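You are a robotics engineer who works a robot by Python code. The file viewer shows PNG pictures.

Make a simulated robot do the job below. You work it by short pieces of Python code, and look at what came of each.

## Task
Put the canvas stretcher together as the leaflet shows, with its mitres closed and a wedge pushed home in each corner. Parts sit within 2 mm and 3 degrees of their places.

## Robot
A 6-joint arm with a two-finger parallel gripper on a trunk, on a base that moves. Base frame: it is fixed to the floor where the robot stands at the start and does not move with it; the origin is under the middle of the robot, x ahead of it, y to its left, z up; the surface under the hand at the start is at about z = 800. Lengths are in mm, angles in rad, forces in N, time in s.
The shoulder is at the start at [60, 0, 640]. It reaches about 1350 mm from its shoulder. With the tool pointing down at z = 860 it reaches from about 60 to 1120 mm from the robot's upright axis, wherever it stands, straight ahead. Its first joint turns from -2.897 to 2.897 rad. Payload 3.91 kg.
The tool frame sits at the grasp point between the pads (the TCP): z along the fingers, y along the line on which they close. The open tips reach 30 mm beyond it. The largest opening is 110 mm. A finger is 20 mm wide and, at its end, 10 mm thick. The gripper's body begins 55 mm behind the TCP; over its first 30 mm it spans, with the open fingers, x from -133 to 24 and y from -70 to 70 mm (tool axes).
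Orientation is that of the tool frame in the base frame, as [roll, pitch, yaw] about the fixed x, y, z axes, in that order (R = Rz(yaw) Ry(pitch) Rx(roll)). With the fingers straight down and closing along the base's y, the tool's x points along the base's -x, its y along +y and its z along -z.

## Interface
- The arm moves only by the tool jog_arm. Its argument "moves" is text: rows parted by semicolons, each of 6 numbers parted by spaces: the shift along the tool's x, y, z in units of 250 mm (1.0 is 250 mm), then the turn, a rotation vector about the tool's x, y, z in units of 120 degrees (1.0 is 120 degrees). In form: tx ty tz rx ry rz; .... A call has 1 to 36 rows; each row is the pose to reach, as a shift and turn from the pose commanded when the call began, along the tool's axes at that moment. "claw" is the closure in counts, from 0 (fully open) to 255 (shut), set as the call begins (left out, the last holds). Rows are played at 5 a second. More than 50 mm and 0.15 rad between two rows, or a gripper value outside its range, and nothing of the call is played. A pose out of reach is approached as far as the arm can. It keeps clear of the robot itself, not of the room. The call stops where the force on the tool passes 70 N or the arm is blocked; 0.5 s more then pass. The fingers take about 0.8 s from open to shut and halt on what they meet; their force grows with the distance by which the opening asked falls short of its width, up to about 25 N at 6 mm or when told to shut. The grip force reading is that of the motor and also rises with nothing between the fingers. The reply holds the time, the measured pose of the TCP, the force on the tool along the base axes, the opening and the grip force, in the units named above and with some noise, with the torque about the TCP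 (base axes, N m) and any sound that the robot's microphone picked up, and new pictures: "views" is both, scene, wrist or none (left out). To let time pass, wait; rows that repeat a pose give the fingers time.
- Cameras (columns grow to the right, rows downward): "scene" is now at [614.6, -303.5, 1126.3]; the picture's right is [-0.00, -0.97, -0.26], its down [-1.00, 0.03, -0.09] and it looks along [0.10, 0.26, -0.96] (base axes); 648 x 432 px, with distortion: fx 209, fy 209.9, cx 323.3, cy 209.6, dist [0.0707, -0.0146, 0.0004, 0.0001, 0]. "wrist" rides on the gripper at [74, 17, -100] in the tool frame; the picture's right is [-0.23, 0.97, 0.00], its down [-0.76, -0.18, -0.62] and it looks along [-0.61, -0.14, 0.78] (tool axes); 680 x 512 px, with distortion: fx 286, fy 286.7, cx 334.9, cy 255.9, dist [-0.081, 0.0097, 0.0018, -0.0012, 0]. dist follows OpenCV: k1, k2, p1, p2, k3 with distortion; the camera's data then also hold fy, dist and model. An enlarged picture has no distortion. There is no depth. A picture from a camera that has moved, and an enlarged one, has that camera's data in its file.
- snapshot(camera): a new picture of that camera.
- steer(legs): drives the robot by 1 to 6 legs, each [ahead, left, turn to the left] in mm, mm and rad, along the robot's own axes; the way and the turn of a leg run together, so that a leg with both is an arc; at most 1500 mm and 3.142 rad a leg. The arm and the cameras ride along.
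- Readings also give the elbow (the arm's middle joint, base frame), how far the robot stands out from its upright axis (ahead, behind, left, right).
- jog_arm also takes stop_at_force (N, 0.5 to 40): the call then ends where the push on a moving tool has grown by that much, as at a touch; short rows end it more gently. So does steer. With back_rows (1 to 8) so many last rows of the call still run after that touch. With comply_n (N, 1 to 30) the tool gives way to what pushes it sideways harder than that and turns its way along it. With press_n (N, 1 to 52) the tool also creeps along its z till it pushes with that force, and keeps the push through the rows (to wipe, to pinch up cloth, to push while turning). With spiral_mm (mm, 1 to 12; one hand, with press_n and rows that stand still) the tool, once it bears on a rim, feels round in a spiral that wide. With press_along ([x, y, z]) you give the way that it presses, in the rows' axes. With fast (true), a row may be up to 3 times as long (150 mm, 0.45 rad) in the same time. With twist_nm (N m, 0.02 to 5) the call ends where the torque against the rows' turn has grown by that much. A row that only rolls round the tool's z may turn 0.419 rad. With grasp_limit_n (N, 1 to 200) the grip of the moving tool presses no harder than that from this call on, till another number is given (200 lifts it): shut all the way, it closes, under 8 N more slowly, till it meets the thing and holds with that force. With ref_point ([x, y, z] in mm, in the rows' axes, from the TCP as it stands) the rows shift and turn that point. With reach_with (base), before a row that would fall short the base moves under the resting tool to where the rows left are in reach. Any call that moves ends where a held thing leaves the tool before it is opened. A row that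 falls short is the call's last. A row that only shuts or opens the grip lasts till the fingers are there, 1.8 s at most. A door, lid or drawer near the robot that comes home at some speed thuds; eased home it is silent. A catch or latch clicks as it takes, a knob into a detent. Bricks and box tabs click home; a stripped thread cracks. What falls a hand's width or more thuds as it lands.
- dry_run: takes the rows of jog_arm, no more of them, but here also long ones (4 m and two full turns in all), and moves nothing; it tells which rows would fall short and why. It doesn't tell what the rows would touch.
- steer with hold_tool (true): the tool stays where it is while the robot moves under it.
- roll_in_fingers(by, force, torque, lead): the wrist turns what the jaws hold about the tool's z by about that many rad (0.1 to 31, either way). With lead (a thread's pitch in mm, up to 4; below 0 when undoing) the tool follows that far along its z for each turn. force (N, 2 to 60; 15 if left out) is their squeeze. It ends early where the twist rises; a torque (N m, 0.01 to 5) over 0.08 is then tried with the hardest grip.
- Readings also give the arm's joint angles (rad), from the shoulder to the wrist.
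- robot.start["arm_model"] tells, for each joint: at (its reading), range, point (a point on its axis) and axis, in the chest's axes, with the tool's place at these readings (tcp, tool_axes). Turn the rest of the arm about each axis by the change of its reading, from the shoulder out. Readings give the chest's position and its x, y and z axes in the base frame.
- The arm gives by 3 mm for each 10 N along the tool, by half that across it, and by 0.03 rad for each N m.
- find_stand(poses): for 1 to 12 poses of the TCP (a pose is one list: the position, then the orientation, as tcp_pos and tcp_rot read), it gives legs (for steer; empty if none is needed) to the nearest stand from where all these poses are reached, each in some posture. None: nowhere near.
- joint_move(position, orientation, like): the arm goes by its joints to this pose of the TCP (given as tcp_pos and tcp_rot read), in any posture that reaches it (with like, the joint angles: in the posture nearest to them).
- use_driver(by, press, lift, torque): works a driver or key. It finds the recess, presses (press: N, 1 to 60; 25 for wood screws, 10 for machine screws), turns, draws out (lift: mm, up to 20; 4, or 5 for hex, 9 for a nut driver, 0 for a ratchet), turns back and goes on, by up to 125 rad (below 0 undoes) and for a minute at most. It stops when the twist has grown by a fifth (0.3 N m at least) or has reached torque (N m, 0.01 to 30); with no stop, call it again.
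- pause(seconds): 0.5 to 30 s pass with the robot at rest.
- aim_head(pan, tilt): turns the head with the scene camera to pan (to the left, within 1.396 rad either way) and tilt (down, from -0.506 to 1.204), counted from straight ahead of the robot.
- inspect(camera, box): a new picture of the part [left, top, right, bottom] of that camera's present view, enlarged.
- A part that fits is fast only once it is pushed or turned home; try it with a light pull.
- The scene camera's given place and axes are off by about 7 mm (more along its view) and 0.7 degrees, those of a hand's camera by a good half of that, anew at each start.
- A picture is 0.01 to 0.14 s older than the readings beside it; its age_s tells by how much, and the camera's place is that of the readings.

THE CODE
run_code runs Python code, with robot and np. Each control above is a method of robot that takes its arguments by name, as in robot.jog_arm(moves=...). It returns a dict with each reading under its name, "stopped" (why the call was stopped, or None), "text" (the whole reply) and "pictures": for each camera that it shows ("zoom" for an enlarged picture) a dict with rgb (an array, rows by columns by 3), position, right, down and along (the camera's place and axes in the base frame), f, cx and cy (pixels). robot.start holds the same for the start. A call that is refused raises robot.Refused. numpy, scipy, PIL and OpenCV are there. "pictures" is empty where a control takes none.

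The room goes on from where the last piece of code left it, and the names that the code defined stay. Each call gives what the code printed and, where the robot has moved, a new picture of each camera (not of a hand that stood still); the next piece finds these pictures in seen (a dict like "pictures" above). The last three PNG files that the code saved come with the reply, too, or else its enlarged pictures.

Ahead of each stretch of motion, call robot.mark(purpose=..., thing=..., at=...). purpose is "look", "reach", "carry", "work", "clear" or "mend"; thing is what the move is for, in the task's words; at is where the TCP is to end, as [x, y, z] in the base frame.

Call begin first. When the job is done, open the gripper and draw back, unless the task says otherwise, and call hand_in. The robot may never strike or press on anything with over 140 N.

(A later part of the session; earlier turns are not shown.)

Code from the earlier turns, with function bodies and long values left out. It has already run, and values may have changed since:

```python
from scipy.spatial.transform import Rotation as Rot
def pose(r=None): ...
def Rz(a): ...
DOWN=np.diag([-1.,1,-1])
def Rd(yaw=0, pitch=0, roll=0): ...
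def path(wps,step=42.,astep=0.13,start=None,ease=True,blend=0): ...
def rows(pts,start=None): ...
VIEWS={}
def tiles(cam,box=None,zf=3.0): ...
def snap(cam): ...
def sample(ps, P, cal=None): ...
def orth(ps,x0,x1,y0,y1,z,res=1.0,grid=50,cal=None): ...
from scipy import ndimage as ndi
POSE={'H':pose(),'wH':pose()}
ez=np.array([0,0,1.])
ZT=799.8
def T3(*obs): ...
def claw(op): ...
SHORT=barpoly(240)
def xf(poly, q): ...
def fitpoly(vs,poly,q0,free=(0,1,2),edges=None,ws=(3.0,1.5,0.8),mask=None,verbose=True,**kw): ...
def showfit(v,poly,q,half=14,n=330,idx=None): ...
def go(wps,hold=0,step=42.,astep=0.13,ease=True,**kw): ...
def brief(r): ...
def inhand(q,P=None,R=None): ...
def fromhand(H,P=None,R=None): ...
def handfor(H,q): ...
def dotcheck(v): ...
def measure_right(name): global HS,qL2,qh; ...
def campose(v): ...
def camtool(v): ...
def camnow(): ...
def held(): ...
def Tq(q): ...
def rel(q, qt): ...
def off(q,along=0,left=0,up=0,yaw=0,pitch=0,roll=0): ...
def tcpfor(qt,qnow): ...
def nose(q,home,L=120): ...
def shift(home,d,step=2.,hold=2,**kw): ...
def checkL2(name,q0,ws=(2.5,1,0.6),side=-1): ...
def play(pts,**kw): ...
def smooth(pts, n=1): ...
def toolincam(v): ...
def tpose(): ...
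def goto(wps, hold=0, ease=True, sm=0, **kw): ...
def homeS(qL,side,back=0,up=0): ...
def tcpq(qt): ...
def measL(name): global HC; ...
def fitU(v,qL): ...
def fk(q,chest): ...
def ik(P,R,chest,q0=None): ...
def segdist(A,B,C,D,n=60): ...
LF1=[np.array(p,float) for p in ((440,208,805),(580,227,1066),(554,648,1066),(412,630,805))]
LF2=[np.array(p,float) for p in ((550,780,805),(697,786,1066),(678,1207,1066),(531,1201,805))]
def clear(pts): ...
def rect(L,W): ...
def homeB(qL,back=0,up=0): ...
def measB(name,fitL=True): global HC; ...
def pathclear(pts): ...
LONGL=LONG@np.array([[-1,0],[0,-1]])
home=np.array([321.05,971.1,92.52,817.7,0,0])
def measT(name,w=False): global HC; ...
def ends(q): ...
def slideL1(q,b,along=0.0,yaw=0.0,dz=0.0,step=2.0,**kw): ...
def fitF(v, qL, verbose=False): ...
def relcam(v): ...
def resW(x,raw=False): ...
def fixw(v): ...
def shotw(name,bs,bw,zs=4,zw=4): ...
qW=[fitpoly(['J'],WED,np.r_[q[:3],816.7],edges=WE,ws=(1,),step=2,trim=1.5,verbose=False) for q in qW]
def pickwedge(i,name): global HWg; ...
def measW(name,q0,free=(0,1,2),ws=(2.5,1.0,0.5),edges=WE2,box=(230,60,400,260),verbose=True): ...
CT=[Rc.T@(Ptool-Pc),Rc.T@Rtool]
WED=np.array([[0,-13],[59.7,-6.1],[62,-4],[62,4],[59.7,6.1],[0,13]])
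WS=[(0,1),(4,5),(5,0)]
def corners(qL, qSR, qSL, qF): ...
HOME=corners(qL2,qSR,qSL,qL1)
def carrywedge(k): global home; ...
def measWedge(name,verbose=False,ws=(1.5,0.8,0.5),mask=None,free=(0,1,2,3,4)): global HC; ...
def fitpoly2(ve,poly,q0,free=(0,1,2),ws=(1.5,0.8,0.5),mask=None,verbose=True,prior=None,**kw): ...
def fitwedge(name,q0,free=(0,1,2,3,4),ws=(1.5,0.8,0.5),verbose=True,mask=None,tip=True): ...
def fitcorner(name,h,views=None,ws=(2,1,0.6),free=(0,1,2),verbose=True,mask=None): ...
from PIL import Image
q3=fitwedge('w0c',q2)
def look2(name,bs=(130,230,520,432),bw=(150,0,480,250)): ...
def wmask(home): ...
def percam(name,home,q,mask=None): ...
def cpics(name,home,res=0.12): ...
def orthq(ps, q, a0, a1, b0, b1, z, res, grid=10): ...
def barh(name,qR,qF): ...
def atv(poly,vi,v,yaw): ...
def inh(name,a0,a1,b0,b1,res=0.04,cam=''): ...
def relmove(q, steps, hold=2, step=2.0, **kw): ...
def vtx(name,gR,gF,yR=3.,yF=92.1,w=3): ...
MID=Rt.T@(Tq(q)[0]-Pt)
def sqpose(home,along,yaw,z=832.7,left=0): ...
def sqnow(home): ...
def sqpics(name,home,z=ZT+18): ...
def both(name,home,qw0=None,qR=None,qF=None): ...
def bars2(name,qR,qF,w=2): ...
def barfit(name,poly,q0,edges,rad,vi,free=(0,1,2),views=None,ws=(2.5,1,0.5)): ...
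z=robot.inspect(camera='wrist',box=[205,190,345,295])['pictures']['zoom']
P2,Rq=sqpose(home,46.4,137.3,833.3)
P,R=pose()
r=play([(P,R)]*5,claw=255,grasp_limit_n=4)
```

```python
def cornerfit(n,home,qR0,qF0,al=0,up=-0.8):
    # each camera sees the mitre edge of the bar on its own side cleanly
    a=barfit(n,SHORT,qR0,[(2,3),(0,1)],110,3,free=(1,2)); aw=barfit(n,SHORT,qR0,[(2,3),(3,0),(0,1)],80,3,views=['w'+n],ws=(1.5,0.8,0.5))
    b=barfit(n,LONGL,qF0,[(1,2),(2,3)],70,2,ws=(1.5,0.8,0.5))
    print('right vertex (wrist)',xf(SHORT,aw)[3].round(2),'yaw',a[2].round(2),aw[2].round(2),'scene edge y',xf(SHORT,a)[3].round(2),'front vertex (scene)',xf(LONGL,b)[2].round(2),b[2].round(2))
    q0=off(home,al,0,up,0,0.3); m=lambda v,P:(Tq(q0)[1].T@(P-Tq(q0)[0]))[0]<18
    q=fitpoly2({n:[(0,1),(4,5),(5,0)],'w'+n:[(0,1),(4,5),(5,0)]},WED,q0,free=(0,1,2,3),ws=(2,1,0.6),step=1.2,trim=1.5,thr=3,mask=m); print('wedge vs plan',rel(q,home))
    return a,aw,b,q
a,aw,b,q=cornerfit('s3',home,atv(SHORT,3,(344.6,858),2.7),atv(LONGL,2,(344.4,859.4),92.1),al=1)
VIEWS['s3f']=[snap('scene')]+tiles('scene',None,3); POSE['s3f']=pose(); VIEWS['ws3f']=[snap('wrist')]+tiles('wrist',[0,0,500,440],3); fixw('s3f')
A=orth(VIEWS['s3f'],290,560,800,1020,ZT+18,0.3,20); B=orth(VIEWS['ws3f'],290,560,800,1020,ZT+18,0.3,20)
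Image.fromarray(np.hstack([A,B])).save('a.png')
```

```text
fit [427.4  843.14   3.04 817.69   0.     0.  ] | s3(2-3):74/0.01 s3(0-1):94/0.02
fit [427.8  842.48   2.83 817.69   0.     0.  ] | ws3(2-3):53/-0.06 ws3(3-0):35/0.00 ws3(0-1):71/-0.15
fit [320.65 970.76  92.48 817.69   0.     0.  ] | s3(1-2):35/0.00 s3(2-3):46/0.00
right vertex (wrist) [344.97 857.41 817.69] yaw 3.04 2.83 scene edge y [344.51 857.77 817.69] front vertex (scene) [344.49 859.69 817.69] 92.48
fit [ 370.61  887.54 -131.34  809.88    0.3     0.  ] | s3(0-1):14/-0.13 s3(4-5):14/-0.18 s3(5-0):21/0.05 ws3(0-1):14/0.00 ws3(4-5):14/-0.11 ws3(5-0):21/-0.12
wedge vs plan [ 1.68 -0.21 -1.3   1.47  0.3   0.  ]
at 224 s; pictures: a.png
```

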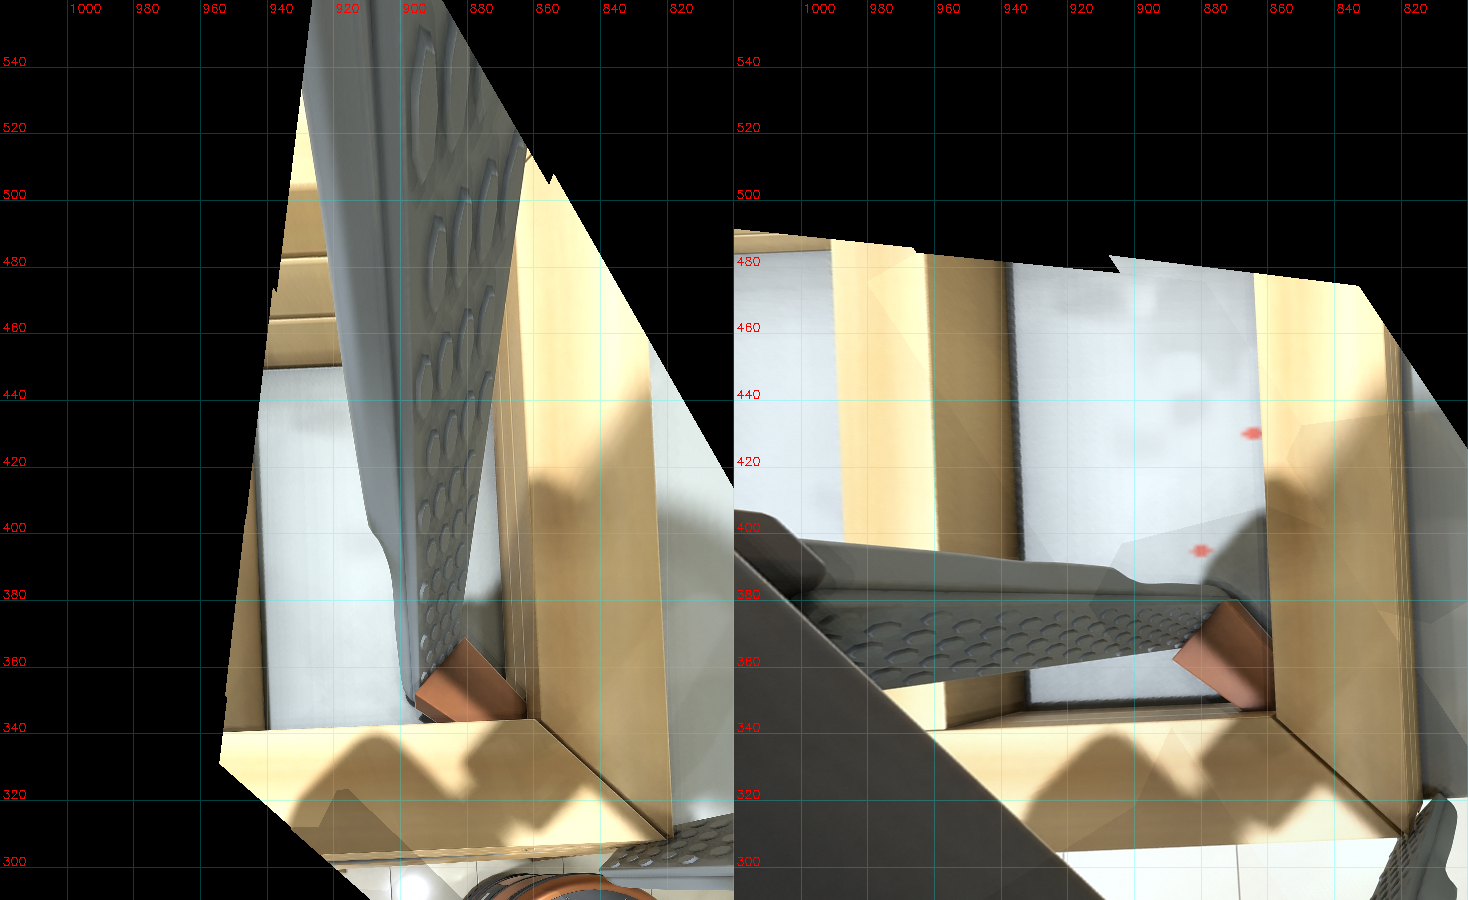

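```python
P,R=pose(); A=Tq(home)[1]
r=go([(P+A@[-1.55,-0.75,0],Rz(-0.55)@R,1)],hold=2,ease=False); sqnow(home)
P,R=pose(); r=play([(P,R)]*4,claw=255,grasp_limit_n=22); sqnow(home); print(r['text'])
sqpics('s4',home,ZT+18)
a,aw,b,q=cornerfit('s4',home,atv(SHORT,3,(345.3,859),2.3),atv(LONGL,2,(344.6,859.6),92.2),al=0)
```

```text
t 226.8 tcp [339.8, 856.0, 833.7] yaw/pitch/roll 137.09 0.06 0.49 F [-0.1, -0.8, -0.5] T [0.02, -0.04, -0.05] open 93.4 grip 3.2 stopped None
    ['mean force: [-0.73, -0.68, -0.43]']
    err [-0.2   1.25  0.8 ] [-0.21  0.11  0.49] rows 4
centre along 45.74 left -1.25 z 832.33
t 228.0 tcp [340.0, 856.1, 833.8] yaw/pitch/roll 136.46 0.11 0.49 F [0.3, 0.1, -1.0] T [-0.02, -0.03, -0.08] open 92.2 grip 20.3 stopped None
    ['mean force: [0.03, -0.74, -0.74]']
    err [0.2 0.1 0.1] [ 0.04  0.04 -0.63] rows 4
centre along 45.52 left -1.11 z 832.47
time_s: 228.0
tcp_pos: [340.0, 856.1, 833.8]
tcp_rot: [3.133, 0.002, -0.76]
wrist_force: [0.3, 0.1, -1.0]
mean force: [0.03, -0.74, -0.74]
wrist_torque: [-0.02, -0.03, -0.08]
opening: 92.2
grip_force: 20.3
joint angles: [-0.981, -0.122, 0.0, 2.142, 0.002, 1.129, -1.405]
elbow: [52.4, 431.1, 1233.4]
joints allow a turn about the tool's z of: [4.363, -1.571]
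robot x, y, heading: [7.2, 452.5, -0.003]
stands out: [400.0, 305.0, 510.0, 305.0]
chest position: [69.5, 452.2, 640.1]
chest axes: [[1.0, -0.0016, -0.0017], [0.0016, 1.0, -0.0011], [0.0017, 0.0011, 1.0]]
head pan, tilt: [-0.112, 0.45]
fit [428.   845.26   2.77 817.69   0.     0.  ] | s4(2-3):74/-0.10 s4(0-1):94/-0.07
fit [427.9  844.81   2.52 817.69   0.     0.  ] | ws4(2-3):53/-0.07 ws4(3-0):35/-0.02 ws4(0-1):72/-0.13
fit [320.7  971.92  92.64 817.69   0.     0.  ] | s4(1-2):35/0.00 s4(2-3):45/-0.00
right vertex (wrist) [345.14 860.18 817.69] yaw 2.77 2.52 scene edge y [345.17 860.27 817.69] front vertex (scene) [344.83 860.91 817.69] 92.64
fit [ 371.42  889.3  -132.73  810.27    0.3     0.  ] | s4(0-1):15/-0.08 s4(4-5):15/-0.09 s4(5-0):21/0.03 ws4(0-1):15/0.06 ws4(4-5):15/0.27 ws4(5-0):21/0.02
wedge vs plan [-0.16 -0.81 -0.91  0.08  0.3  -0.  ]
at 231 s; pictures: scene, wrist, o.png
```

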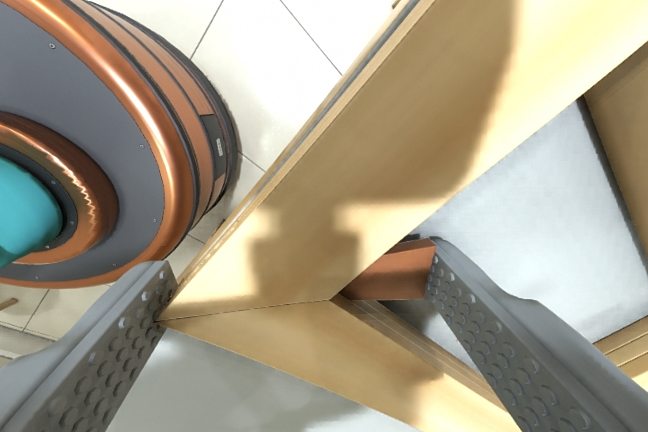

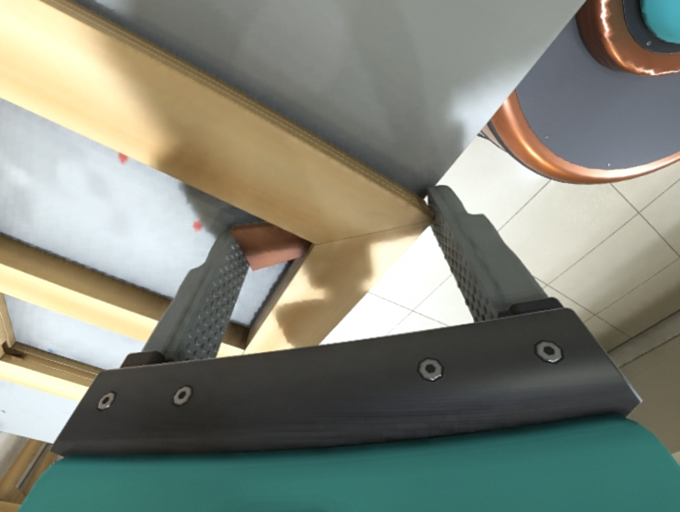

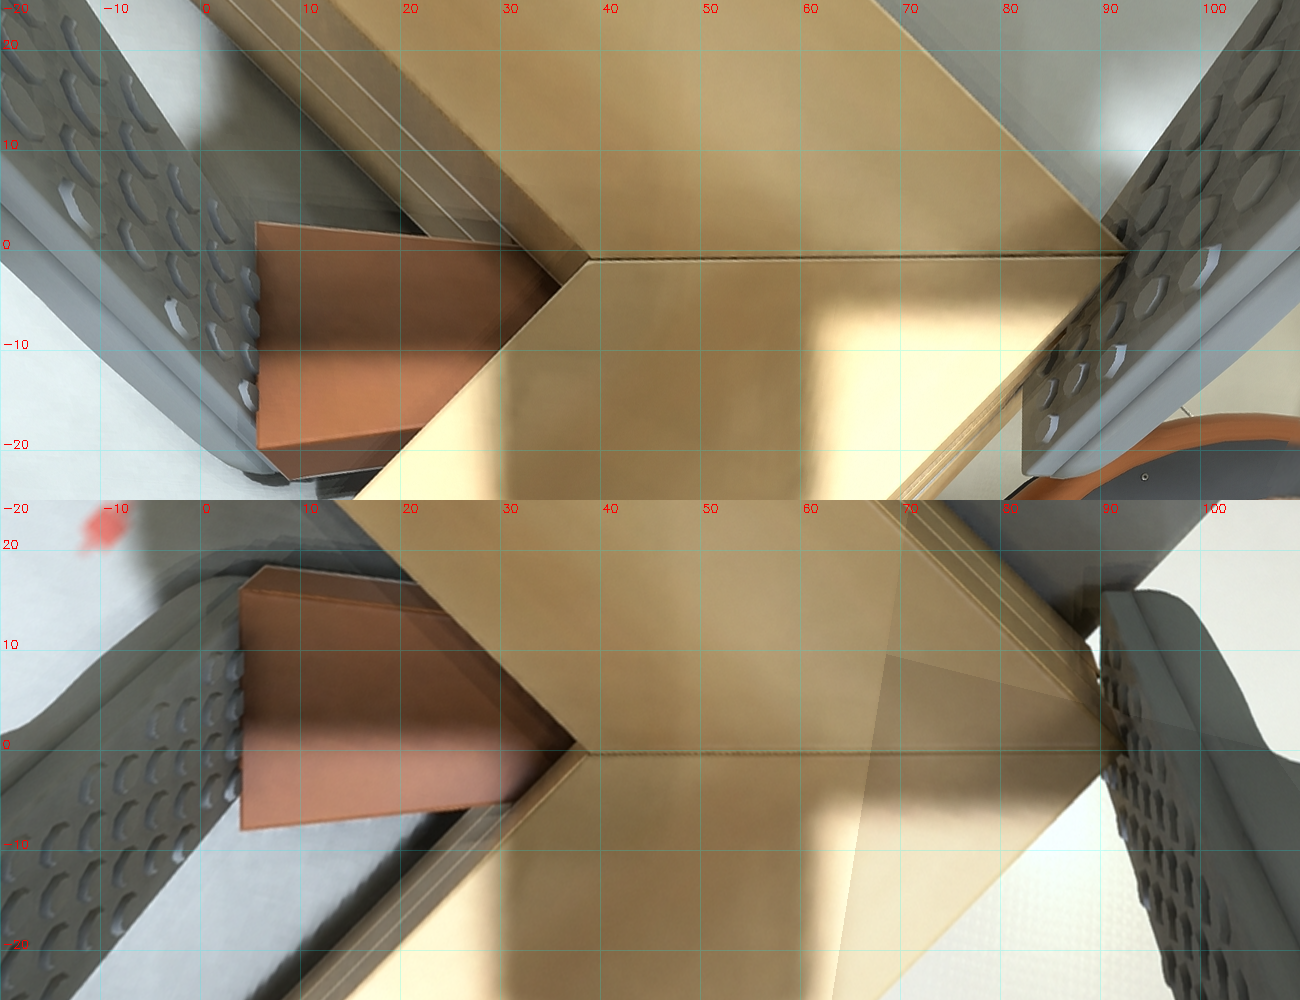

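```python
P,R=pose(); robot.mark(purpose='clear',thing='front right corner with its wedge',at=list((P+ez*30).round(1)))
r=play([(P,R)]*2+[(P+ez*4,R),(P+ez*16,R),(P+ez*28,R)],claw=claw(104),grasp_limit_n=15)
VIEWS['s5']=[snap('scene')]+tiles('scene',None,3); POSE['s5']=pose(); VIEWS['ws5']=[snap('wrist')]+tiles('wrist',[0,0,500,440],3); fixw('s5')
a,aw,b,q=cornerfit('s5',home,atv(SHORT,3,(345.3,860.2),2.3),atv(LONGL,2,(344.8,860.6),92.2),al=0)
A=orth(VIEWS['s5'],290,560,800,1020,ZT+18,0.3,20); B=orth(VIEWS['ws5'],290,560,800,1020,ZT+18,0.3,20)
Image.fromarray(np.hstack([A,B])).save('a.png')
```

```text
t 233.2 tcp [338.8, 857.4, 861.1] yaw/pitch/roll 136.97 0.11 0.49 F [0.7, 0.4, -1.3] T [-0.01, -0.02, 0.0] open 104.3 grip 0.0 stopped None
    err [-1.2  1.3 -0.7] [-0.   -0.    0.52] rows 5
fit [428.   845.22   2.61 817.69   0.     0.  ] | s5(2-3):74/-0.07 s5(0-1):94/-0.03
fit [428.18 844.75   2.35 817.69   0.     0.  ] | ws5(2-3):53/-0.05 ws5(3-0):35/-0.07 ws5(0-1):72/-0.14
fit [320.93 971.79  92.68 817.69   0.     0.  ] | s5(1-2):35/-0.07 s5(2-3):46/-0.00
right vertex (wrist) [345.47 860.37 817.69] yaw 2.61 2.35 scene edge y [345.22 860.47 817.69] front vertex (scene) [345.14 860.8  817.69] 92.68
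fit [ 371.97  889.77 -132.7   810.05    0.3     0.  ] | s5(0-1):16/-0.18 s5(4-5):16/-0.16 s5(5-0):21/0.09 ws5(0-1):16/0.03 ws5(4-5):16/-0.04 ws5(5-0):21/-0.13
wedge vs plan [-0.87 -0.73 -1.14  0.11  0.3   0.  ]
at 233 s; pictures: scene, wrist, a.png
```

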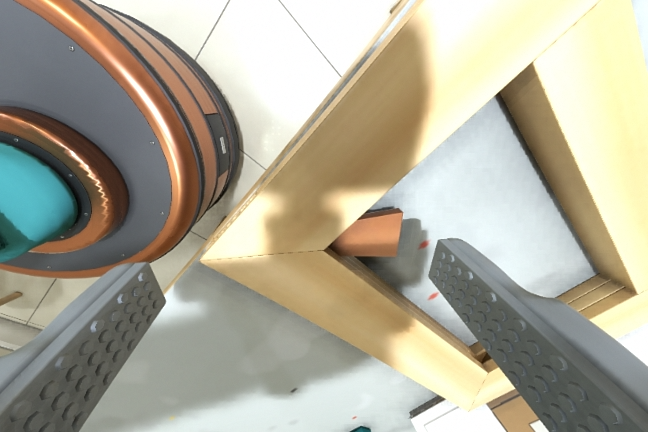

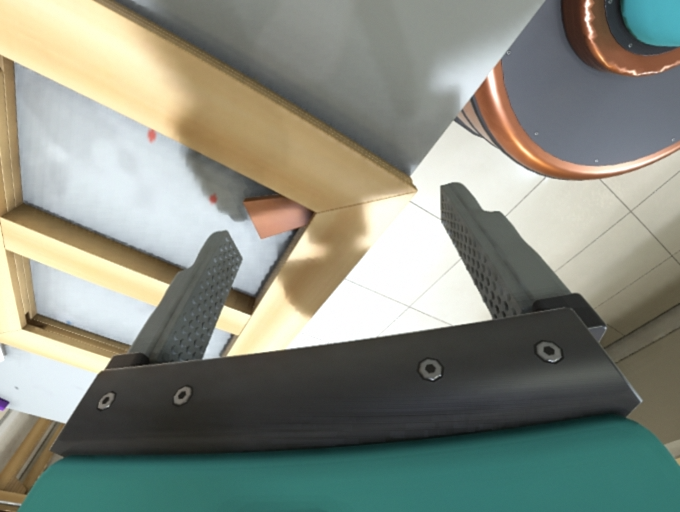

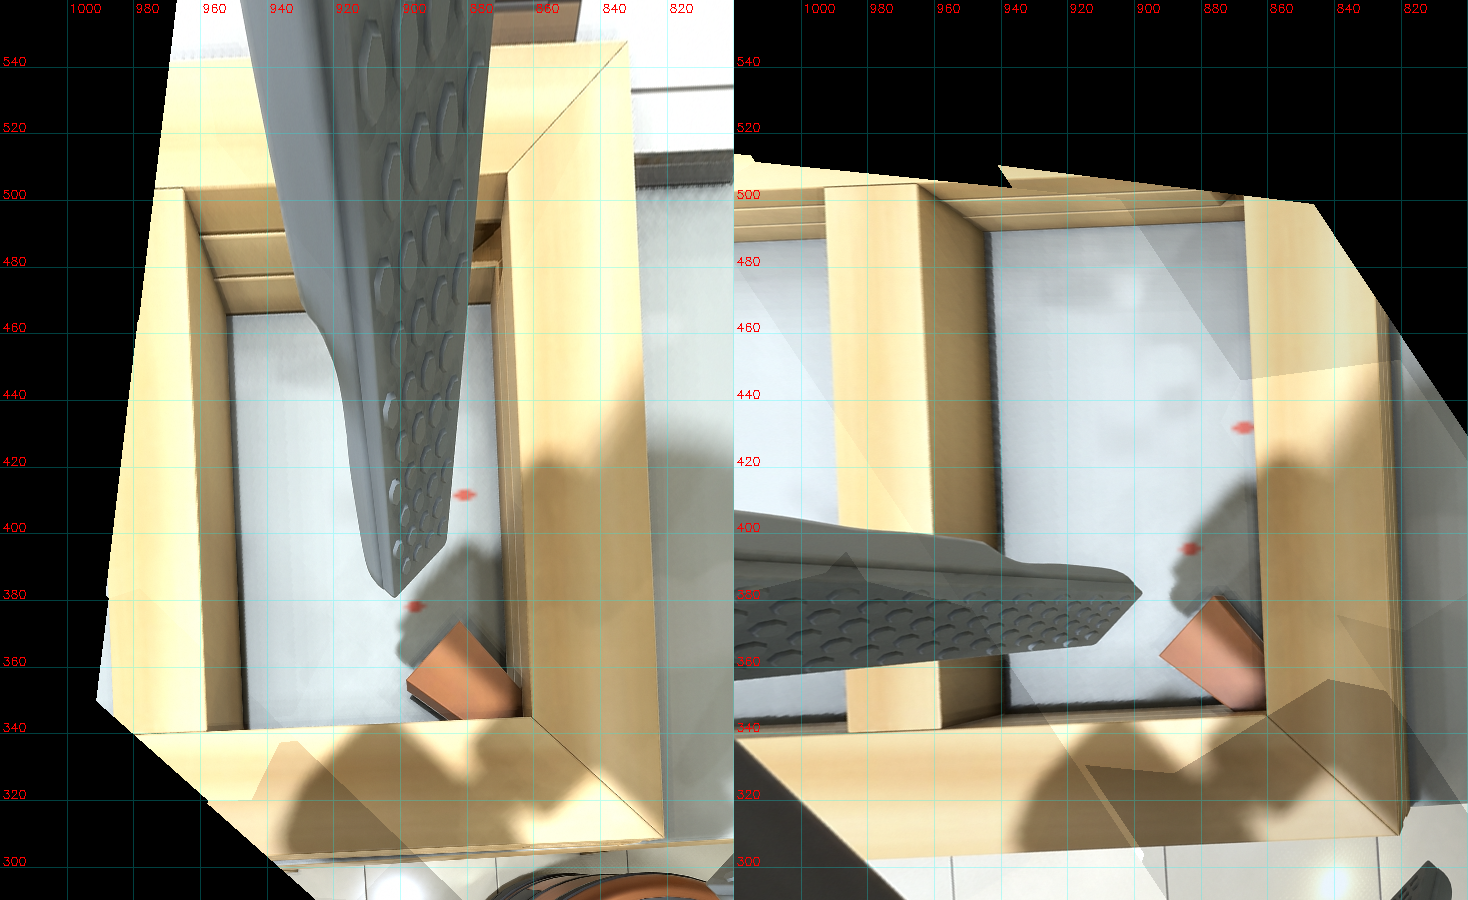

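```python
def torack(i,first=None):
    G=xf([[0.3,0]],qW[i])[0]; G[2]=838.3; Rg=Rd(qW[i][2]+180); P,R=tpose()
    e=Rot.from_matrix(R@DOWN.T).as_euler('ZYX',degrees=True)[0]; y0=(e+90)%360-90; y=qW[i][2]+180
    robot.mark(purpose='reach',thing='wedge on the rack',at=list(G.round(1)))
    wps=(first or [])+[((335,660,965),Rd(y0+(y-y0)*0.5),47),((340,230,965),Rd(y0+(y-y0)*0.85),47),(G+[-40,45,100],Rg,47),(G+[0,0,36],Rg,30)]
    pts=smooth(path(wps,start=(P,R)),2); print(len(pts),robot.dry_run(moves=rows(pts,(P,R)))['text']); pathclear(pts)
    return wps,G,Rg
wps,G,Rg=torack(1,[(tpose()[0]+[-3,-40,60],Rd(132),45)])
```

```text
27 every row is in reach
min clearance forearm/upper arm, leaflet 1, 2: [208. 354. 329. 574.] joint 7 -2.41 -1.33
at 233 s; pictures: scene, wrist
```

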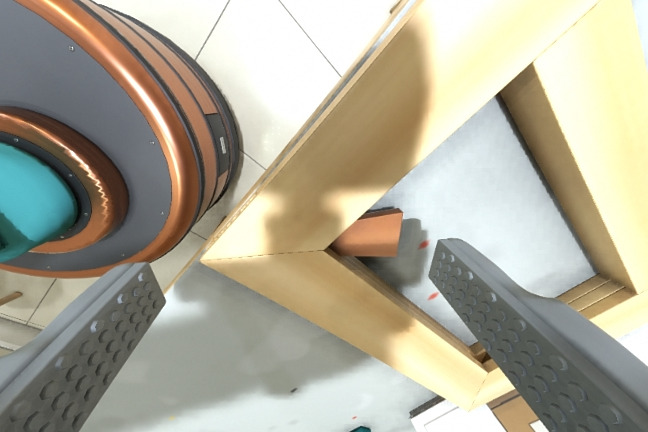

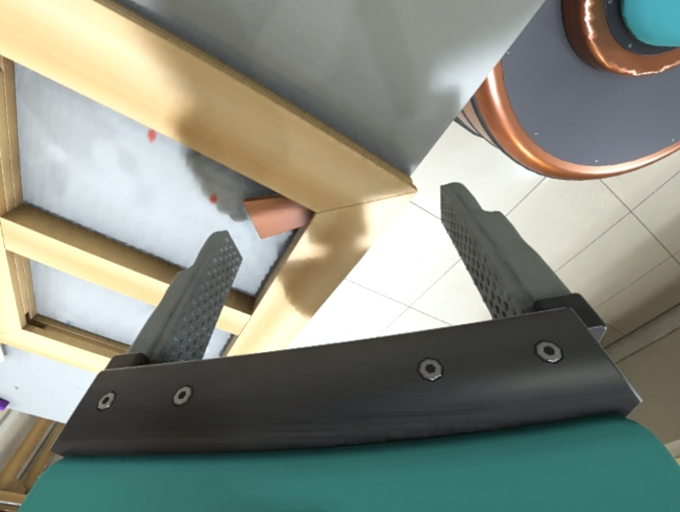

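```python
print(campose('s5')[0]-tpose()[0], CT)
```

```text
[-42.44702457  39.7753706   35.24758404] [array([-3.30177419, 36.79795506, 57.10718845]), array([[ 0.00754516, -0.99411122, -0.10810162],
       [ 0.89739458,  0.0544248 , -0.43785946],
       [ 0.44116441, -0.09370609,  0.89252066]])]
at 233 s; pictures: none, as the robot has not moved
```

```python
print(np.array(LF1).round(0),np.array(LF2).round(0))
HB=np.array([[x,y,z] for x in (-133,-80,-30,24) for y in (-70,0,70) for z in (-55,-85)]+[[x,y,z] for x in (-133,-50,30,100) for y in (-75,0,75) for z in (-100,-150,-200)]+[[x,y,z] for x in (-85,-40) for y in (-25,25) for z in (-25,)]+[[x,y,30] for x in (-10,10) for y in (-30,30)],float)
def quadpts(L):
    L=np.array(L,float); u,v=np.meshgrid(np.linspace(0,1,45),np.linspace(0,1,35)); u=u.reshape(-1,1); v=v.reshape(-1,1)
    return (1-v)*((1-u)*L[0]+u*L[1])+v*((1-u)*L[3]+u*L[2])
from scipy.spatial import cKDTree
KT=[cKDTree(quadpts(LF1[:4])),cKDTree(quadpts(LF2[:4])),cKDTree(quadpts([(587,-187,876),(704,-187,876),(704,-268,876),(587,-268,876)]))]
def handclear(pts):
    d=np.array([[k.query(P+HB@R.T)[0].min() for k in KT] for P,R in pts]); print('hand clearance leaflet 1, 2, label',d.min(0).round(0),'at rows',d.argmin(0))
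def torack(i,first=None):
    G=xf([[0.3,0]],qW[i])[0]; G[2]=838.3; Rg=Rd(qW[i][2]+180); P,R=tpose()
    e=Rot.from_matrix(R@DOWN.T).as_euler('ZYX',degrees=True)[0]; y0=(e+90)%360-90; y=qW[i][2]+180
    robot.mark(purpose='reach',thing='wedge on the rack',at=list(G.round(1)))
    wps=(first or [])+[((335,660,965),Rd(y0+(y-y0)*0.5),47),((340,200,965),Rd(y0+(y-y0)*0.85),47),((470,-10,950),Rg,47),(G+[-30,12,75],Rg,47),(G+[0,0,36],Rg,30)]
    pts=smooth(path(wps,start=(P,R)),2); print(len(pts),robot.dry_run(moves=rows(pts,(P,R)))['text']); pathclear(pts); handclear(pts)
    return wps,G,Rg
wps,G,Rg=torack(1,[(tpose()[0]+[-3,-40,60],Rd(132),45)])
```

```text
[[ 440.  208.  805.]
 [ 580.  227. 1066.]
 [ 554.  648. 1066.]
 [ 412.  630.  805.]] [[ 550.  780.  805.]
 [ 697.  786. 1066.]
 [ 678. 1207. 1066.]
 [ 531. 1201.  805.]]
27 every row is in reach
min clearance forearm/upper arm, leaflet 1, 2: [224. 354. 329. 574.] joint 7 -2.47 -1.33
hand clearance leaflet 1, 2, label [ 59. 163.  89.] at rows [19  0 26]
at 233 s; pictures: scene, wrist
```

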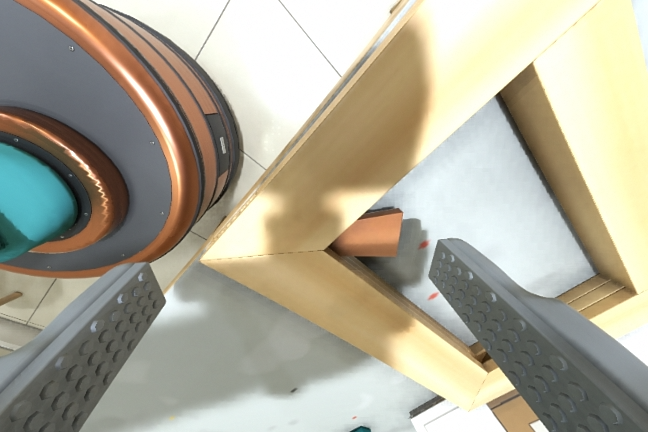

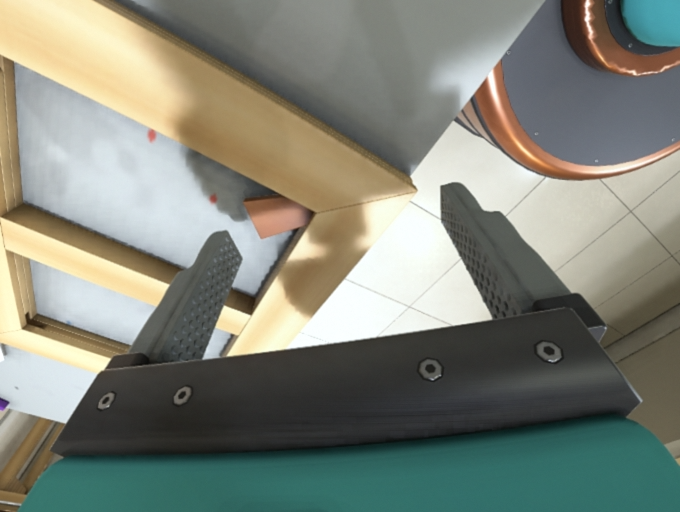

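```python
r=goto(wps,sm=2,claw=claw(36))
VIEWS['G5']=[snap('scene')]+tiles('scene',[200,150,450,400],4); POSE['G5']=pose(); VIEWS['wG5']=[snap('wrist')]+tiles('wrist',[215,60,420,280],4); fixw('G5')
q=fitwedge('G5',qW[1],free=(0,1,2,3)); print(rel(q,qW[1]))
```

```text
t 240.0 tcp [595.6, -91.4, 871.2] yaw/pitch/roll 91.08 0.11 -0.03 F [-0.1, -0.8, 0.4] T [0.01, 0.02, 0.01] open 35.5 grip 0.1 stopped None
    true [596.   -92.06 871.57] err [-4.15 -0.81 -2.73] [ 0.12 -0.17 -0.17] rows 27
fit [599.78 -90.83 -88.93 817.13   0.     0.  ] | G5(0-1):50/0.03 G5(4-5):50/0.02 G5(5-0):21/-0.16 G5(1-4):10/-0.19 wG5(0-1):50/-0.09 wG5(4-5):50/-0.05 wG5(5-0):21/-0.02 wG5(2-3):6/-0.21
[-0.12 -0.36  0.43 -0.02 -0.    0.  ]
at 240 s; pictures: scene, wrist, 1362_zoom.png, 1363_zoom.png, 1364_zoom.png
```

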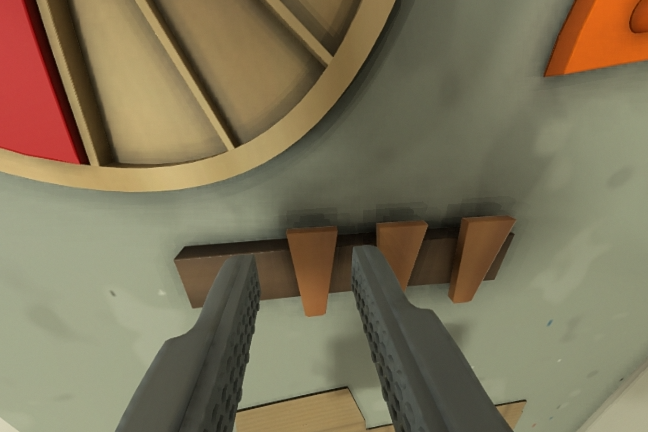

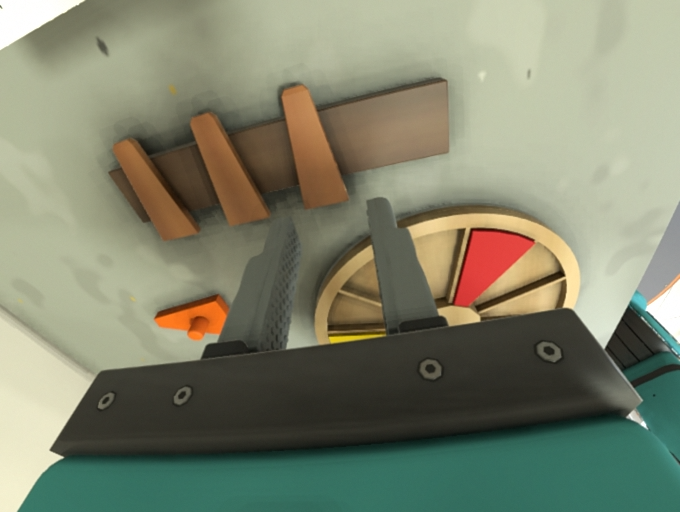

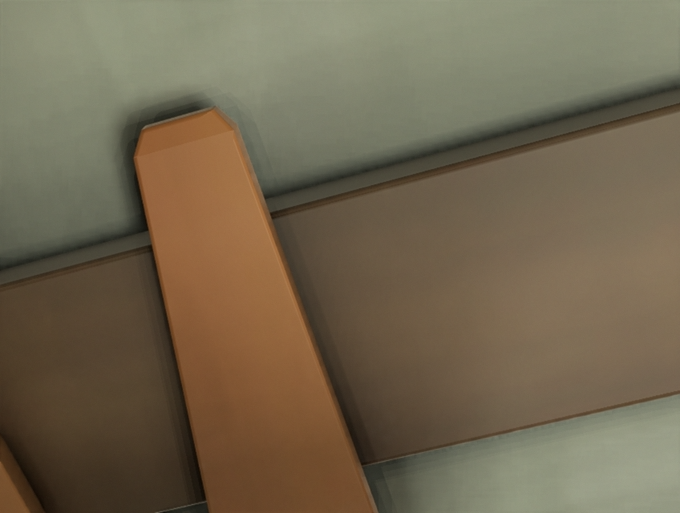

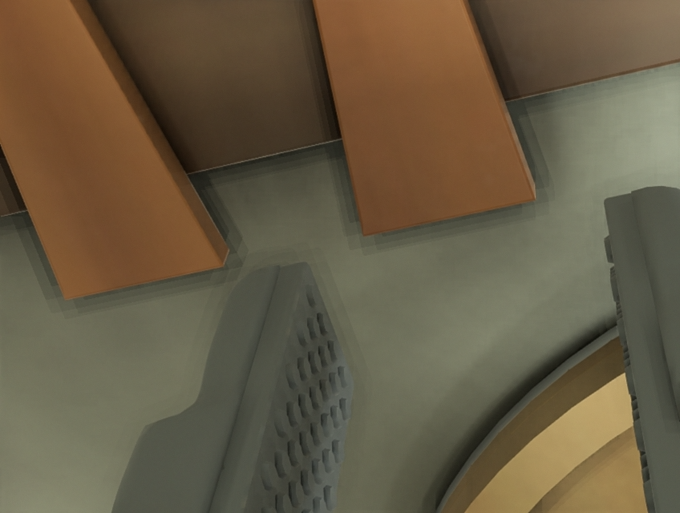

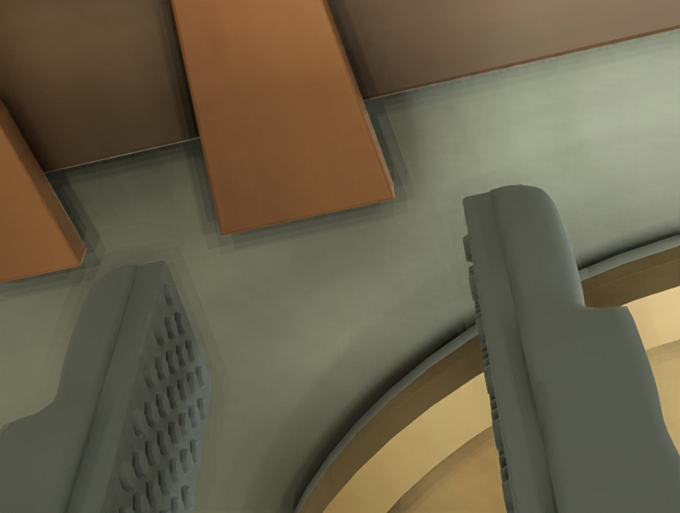

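```python
def pickwedge(q,z=838.6):
    G=xf([[0.3,0]],q)[0]; G[2]=z; Rg=Rd(q[2]+180); G=G-Rg[:,1]*MID[1]
    r=goto([(G+ez*14,Rg,11),(G,Rg,5)],hold=2,ease=False); return G,Rg
qg=q.copy(); G,Rg=pickwedge(qg)
VIEWS['G6']=[snap('scene')]+tiles('scene',[230,230,400,432],4); POSE['G6']=pose(); VIEWS['wG6']=[snap('wrist')]+tiles('wrist',[215,10,400,250],5); fixw('G6')
q=fitwedge('G6',qg,free=(0,1,2,3)); print(rel(q,qW[1])); P,R=tpose(); print('butt in tool',(R.T@(Tq(q)[0]-P)).round(2))
Image.fromarray(inh('G6',30,72,-7,7)).save('a.png')
```

```text
t 241.4 tcp [602.1, -90.7, 838.1] yaw/pitch/roll 91.08 0.11 -0.03 F [0.3, -0.1, 0.3] T [0.0, -0.01, 0.0] open 35.5 grip 0.1 stopped None
    ['mean force: [-0.07, -0.45, -0.18]']
    true [601.51 -90.66 838.57] err [ 1.93  0.48 -0.03] [ 0.12 -0.17 -0.14] rows 7
fit [599.58 -90.96 -88.89 816.65   0.     0.  ] | G6(0-1):50/0.05 G6(4-5):50/-0.08 G6(5-0):21/-0.02 G6(1-4):10/-0.01 wG6(0-1):49/-0.13 wG6(4-5):50/0.02 wG6(5-0):21/-0.16 wG6(2-3):6/-0.15
[ 0.   -0.56 -0.05  0.03 -0.    0.  ]
butt in tool [ 0.32  1.99 21.91]
at 241 s; pictures: scene, wrist, a.png
```

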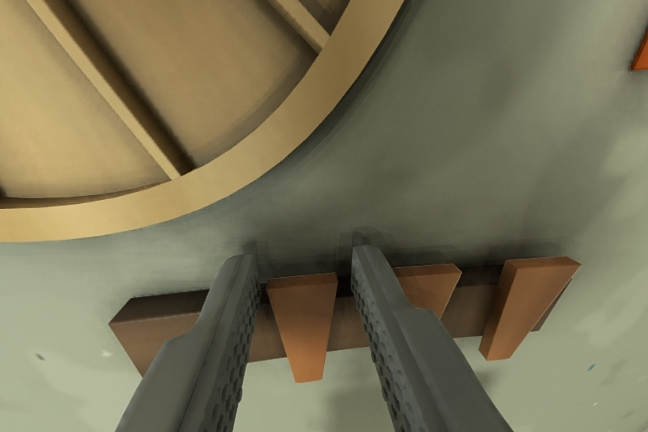

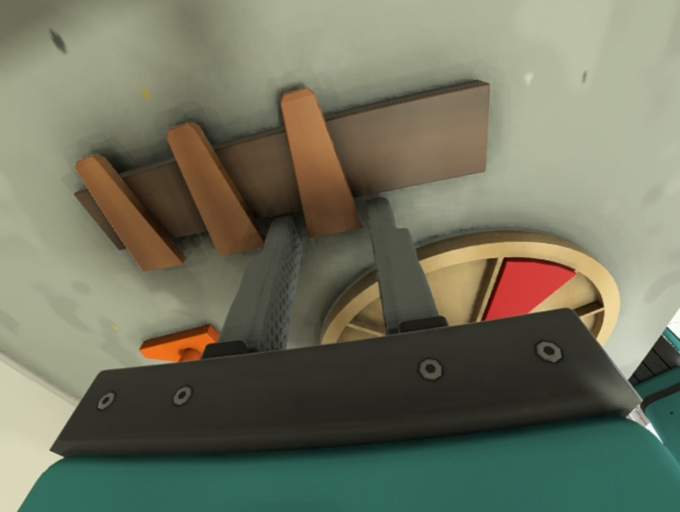

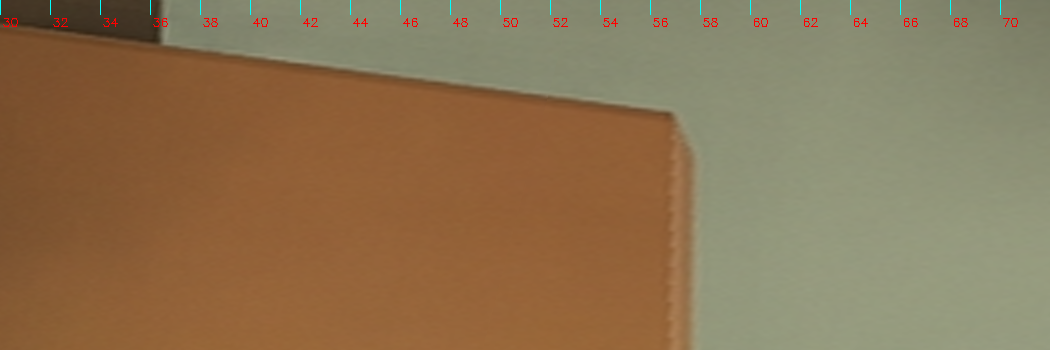

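```python
def tipapp(name,q,lat=(-2.5,2.5)):
    # where the scene camera sees the tip's end, in the plane of the wedge's top face
    P,R=Tq(q); xs=np.arange(52,68,0.05); X,Y=np.meshgrid(xs,np.linspace(lat[0],lat[1],9)); W=P+np.stack([X,Y,0*X],-1)@R.T
    im=sample(VIEWS[name],W).astype(float).mean(0); c=(im[:,0]-im[:,1])/(im.sum(1)+30); g=-ndi.gaussian_filter1d(c,3,order=1)
    return round(xs[g.argmax()],2)
print('flat wedge on the rack: tip seen at',tipapp('G6',q),' first wedge before entry',tipapp('w0c',off(q3,0,0.25,0,0,-0.27)))
qg=q.copy(); P,R=pose()
r=go([(P+R[:,1]*2.0,R,2)],hold=2,ease=False); P,R=tpose(); print('butt in tool',(R.T@(Tq(qg)[0]-P)).round(2))
P,R=pose(); r=play([(P,R)]*3,claw=255,grasp_limit_n=12)
VIEWS['G7']=[snap('scene')]+tiles('scene',[230,230,400,432],4); POSE['G7']=pose(); VIEWS['wG7']=[snap('wrist')]+tiles('wrist',[215,10,400,250],5); fixw('G7')
q=fitwedge('G7',qg,free=(0,1,2,3)); print(rel(q,qg),tipapp('G7',q)); HC=inhand(q,*campose('G7')); P,R=tpose(); print('butt in tool',(R.T@(Tq(q)[0]-P)).round(2))
```

```text
flat wedge on the rack: tip seen at 59.7  first wedge before entry 60.9
t 242.1 tcp [598.7, -90.8, 838.1] yaw/pitch/roll 91.08 0.11 -0.03 F [0.2, -0.2, 0.3] T [-0.02, -0.02, 0.0] open 35.5 grip 0.1 stopped None
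    ['mean force: [0.0, -0.16, -0.41]']
    err [-1.4  -0.06  0.  ] [-0. -0.  0.] rows 3
butt in tool [ 0.46 -0.29 21.21]
t 243.5 tcp [599.5, -92.0, 838.3] yaw/pitch/roll 90.96 0.29 0.21 F [0.5, 0.0, 1.7] T [-0.01, -0.04, 0.0] open 25.0 grip 11.8 stopped None
    ['mean force: [-0.14, 0.2, 0.65]']
    err [ 0.8 -1.2  0.2] [ 0.17  0.24 -0.11] rows 3
fit [598.88 -91.97 -87.17 816.75   0.     0.  ] | G7(0-1):50/0.01 G7(4-5):50/-0.08 G7(5-0):21/0.01 G7(1-4):10/0.03 wG7(0-1):48/-0.11 wG7(4-5):49/-0.00 wG7(5-0):20/-0.07 wG7(2-3):6/-0.12
[ 0.99 -0.73  0.09  1.72 -0.    0.  ] 59.8
butt in tool [ 0.87  0.46 21.55]
at 244 s; pictures: scene, wrist, 1395_zoom.png, 1396_zoom.png, 1397_zoom.png
```

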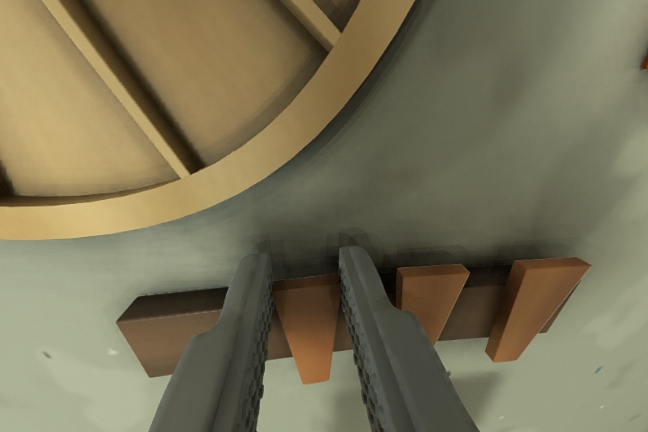

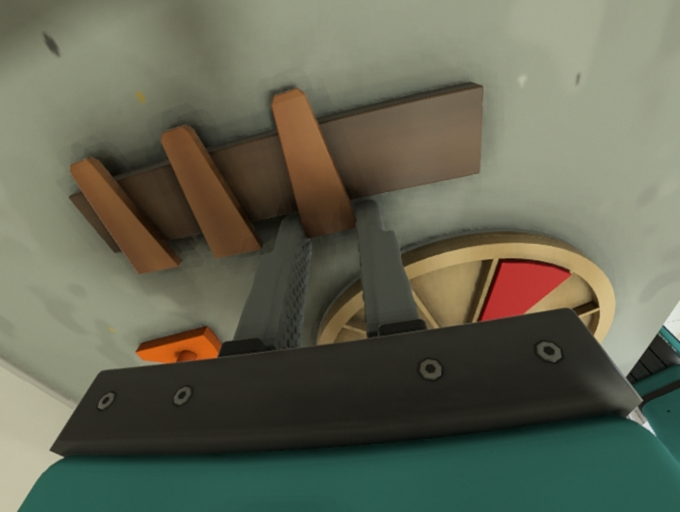

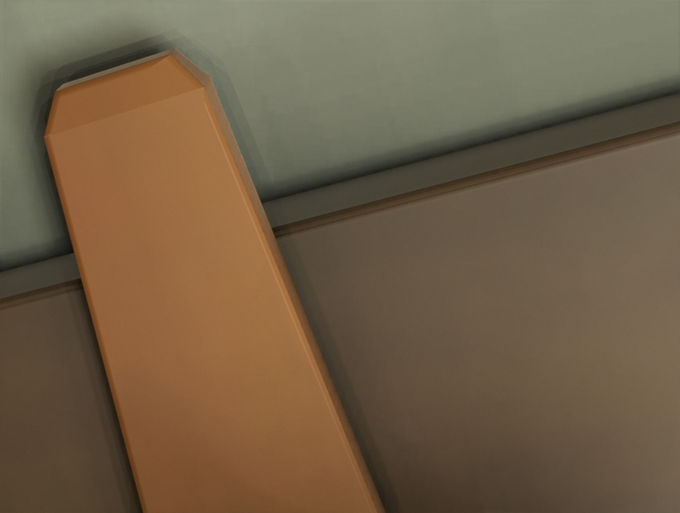

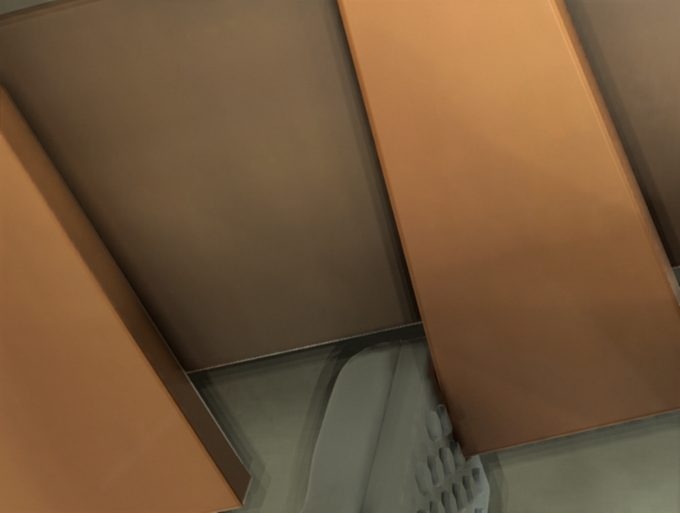

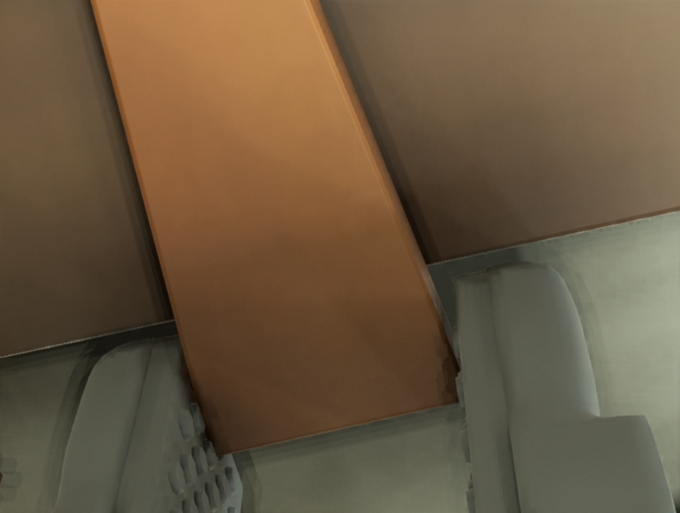

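```python
def carrywedge(k,run=True):
    global home
    home=HOME[k]; Pt,Rt=tcpq(off(home,-33,0,17)); P,R=tpose()
    y=(home[2]+180+90)%360-90; y0=91
    robot.mark(purpose='carry',thing='wedge to the %s corner'%dict(FL='front left',FR='front right',BL='back left',BR='back right')[k],at=list(tcpq(off(home,-28,0,0))[0].round(1)))
    ya=y0+(y-y0)*0.1; yb=y0+(y-y0)*0.55
    wps=[(P+[0,2,25],R,13),(P+[-35,15,80],R,47),((470,-10,950),R,47),((340,200,965),Rd(ya),47),((335,660,965),Rd(yb),47),(Pt+[-15,-25,60],Rt,47),(Pt,Rt,25)]
    pts=smooth(path(wps,start=(P,R)),2); print(len(pts),robot.dry_run(moves=rows(pts,(P,R)))['text']); pathclear(pts); handclear(pts)
    return wps
wps=carrywedge('FL')
```

```text
34 every row is in reach
min clearance forearm/upper arm, leaflet 1, 2: [219. 348. 297. 536.] joint 7 -2.43 1.85
hand clearance leaflet 1, 2, label [38. 56. 71.] at rows [21 33  0]
at 244 s; pictures: scene, wrist
```

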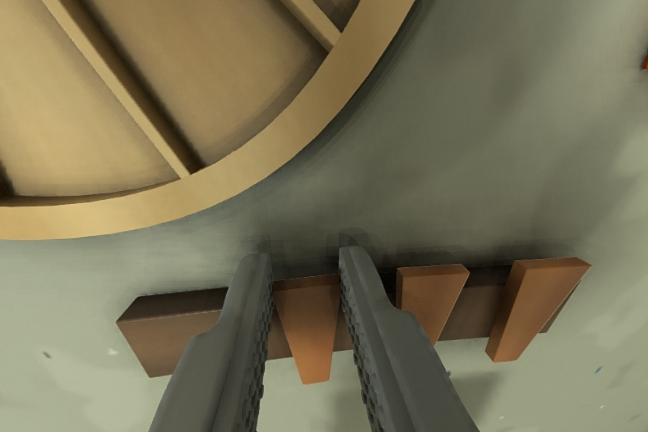

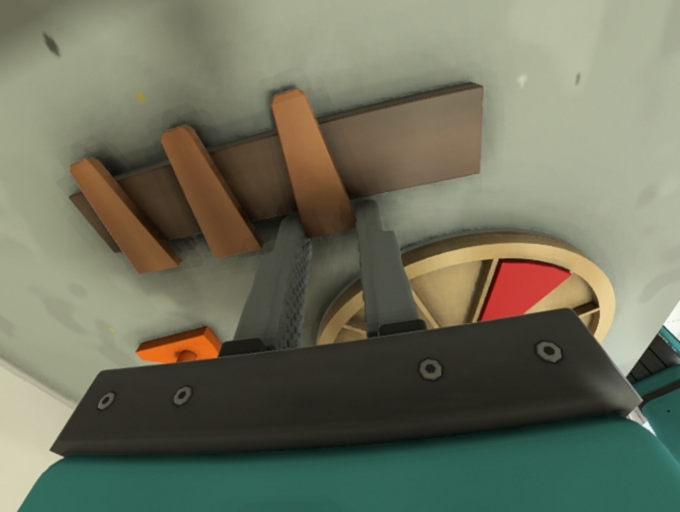

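```python
def carrywedge(k,fb=0.5,xb=300):
    global home
    home=HOME[k]; Pt,Rt=tcpq(off(home,-33,0,20)); P,R=tpose()
    y=(home[2]+180+90)%360-90; y0=91
    robot.mark(purpose='carry',thing='wedge to the %s corner'%dict(FL='front left',FR='front right',BL='back left',BR='back right')[k],at=list(tcpq(off(home,-28,0,0))[0].round(1)))
    ya=y0+(y-y0)*0.1; yb=y0+(y-y0)*fb
    wps=[(P+[0,2,25],R,13),(P+[-35,15,80],R,47),((470,-10,950),R,47),((330,200,965),Rd(ya),47),((xb,660,965),Rd(yb),47),(Pt+[-15,-25,60],Rt,47),(Pt,Rt,25)]
    pts=smooth(path(wps,start=(P,R)),2); print(len(pts),robot.dry_run(moves=rows(pts,(P,R)))['text']); pathclear(pts); handclear(pts)
    return wps,len(pts)
wps,n=carrywedge('FL')
assert n<=36
r=goto(wps,sm=2)
def meas(name,mask=None,tip=True):
    # wedge in the hand: side and butt edges in both cameras, pitch from the tip as the scene camera sees it
    global HC
    look2(name); q0=fromhand(HC,*campose(name))
    q=fitpoly2({name:WS,'w'+name:WS},WED,q0,free=(0,1,2,3),ws=(1.5,0.8,0.5),step=1.2,trim=1.5,thr=3,mask=mask)
    if tip:
        for _ in range(2):
            t=tipapp(name,q); q=off(q,0,0,0,0,np.degrees((t-59.75)*0.485/60))
            q=fitpoly2({name:WS,'w'+name:WS},WED,q,free=(0,1,2,3),ws=(0.8,0.5),step=1.2,trim=1.5,thr=3,mask=mask,verbose=False)
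    print('slip',rel(q,q0),'tip seen',tipapp(name,q)); HC=inhand(q,*campose(name)); print('rel',rel(q,home),'tip',nose(q,home,60)); return q
q=meas('v1a'); qs,qw,hw=percam('v1a',home,q); cpics('v1a',home)
```

```text
35 every row is in reach
min clearance forearm/upper arm, leaflet 1, 2: [219. 349. 297. 536.] joint 7 -2.43 1.85
hand clearance leaflet 1, 2, label [57. 57. 71.] at rows [ 8 34  0]
t 252.1 tcp [387.6, 1033.3, 850.4] yaw/pitch/roll -44.61 0.34 -0.02 F [-0.5, -0.7, -0.1] T [0.02, 0.0, 0.01] open 25.0 grip 12.4 stopped None
    true [ 386.78 1034.02  849.23] err [-2.97  1.21 -3.5 ] [-0.29  0.17  0.1 ] rows 35
fit [ 386.97 1034.21  137.43  827.19   -0.07    0.33] | v1a(0-1):24/0.32 v1a(4-5):2/-0.31 v1a(5-0):20/0.08 wv1a(0-1):48/-0.22 wv1a(4-5):47/0.02 wv1a(5-0):21/-0.06
slip [-0.74  0.04 -0.46  0.21  0.49 -0.  ] tip seen 59.8
rel [-30.76   1.3   16.04   0.3    0.42   0.33] tip [-30.76   1.61  16.48]
fit [ 386.15 1033.49  137.76  827.22    0.42    0.33] | v1a(0-1):34/-0.03 v1a(4-5):46/-0.02 v1a(5-0):21/-0.02
fit [ 387.11 1034.3   137.38  827.22    0.42    0.33] | wv1a(0-1):48/-0.09 wv1a(4-5):47/-0.09 wv1a(5-0):21/-0.02
fit [ 365.44 1058.23  137.49  817.69    0.      0.  ] | wv1a(0-1):39/0.00 wv1a(1-2):39/0.00
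scene: wedge vs plan [-30.65   2.51  16.04   0.57   0.42   0.33] [-30.65   3.11  16.48]
wrist: wedge vs corner [-32.14   2.99  16.04  -0.1    0.42   0.33] [-32.14   2.89  16.48]  corner vs plan [ 1.36 -1.56  0.    0.3  -0.    0.  ]
at 252 s; pictures: scene, wrist, o.png, s.png
```

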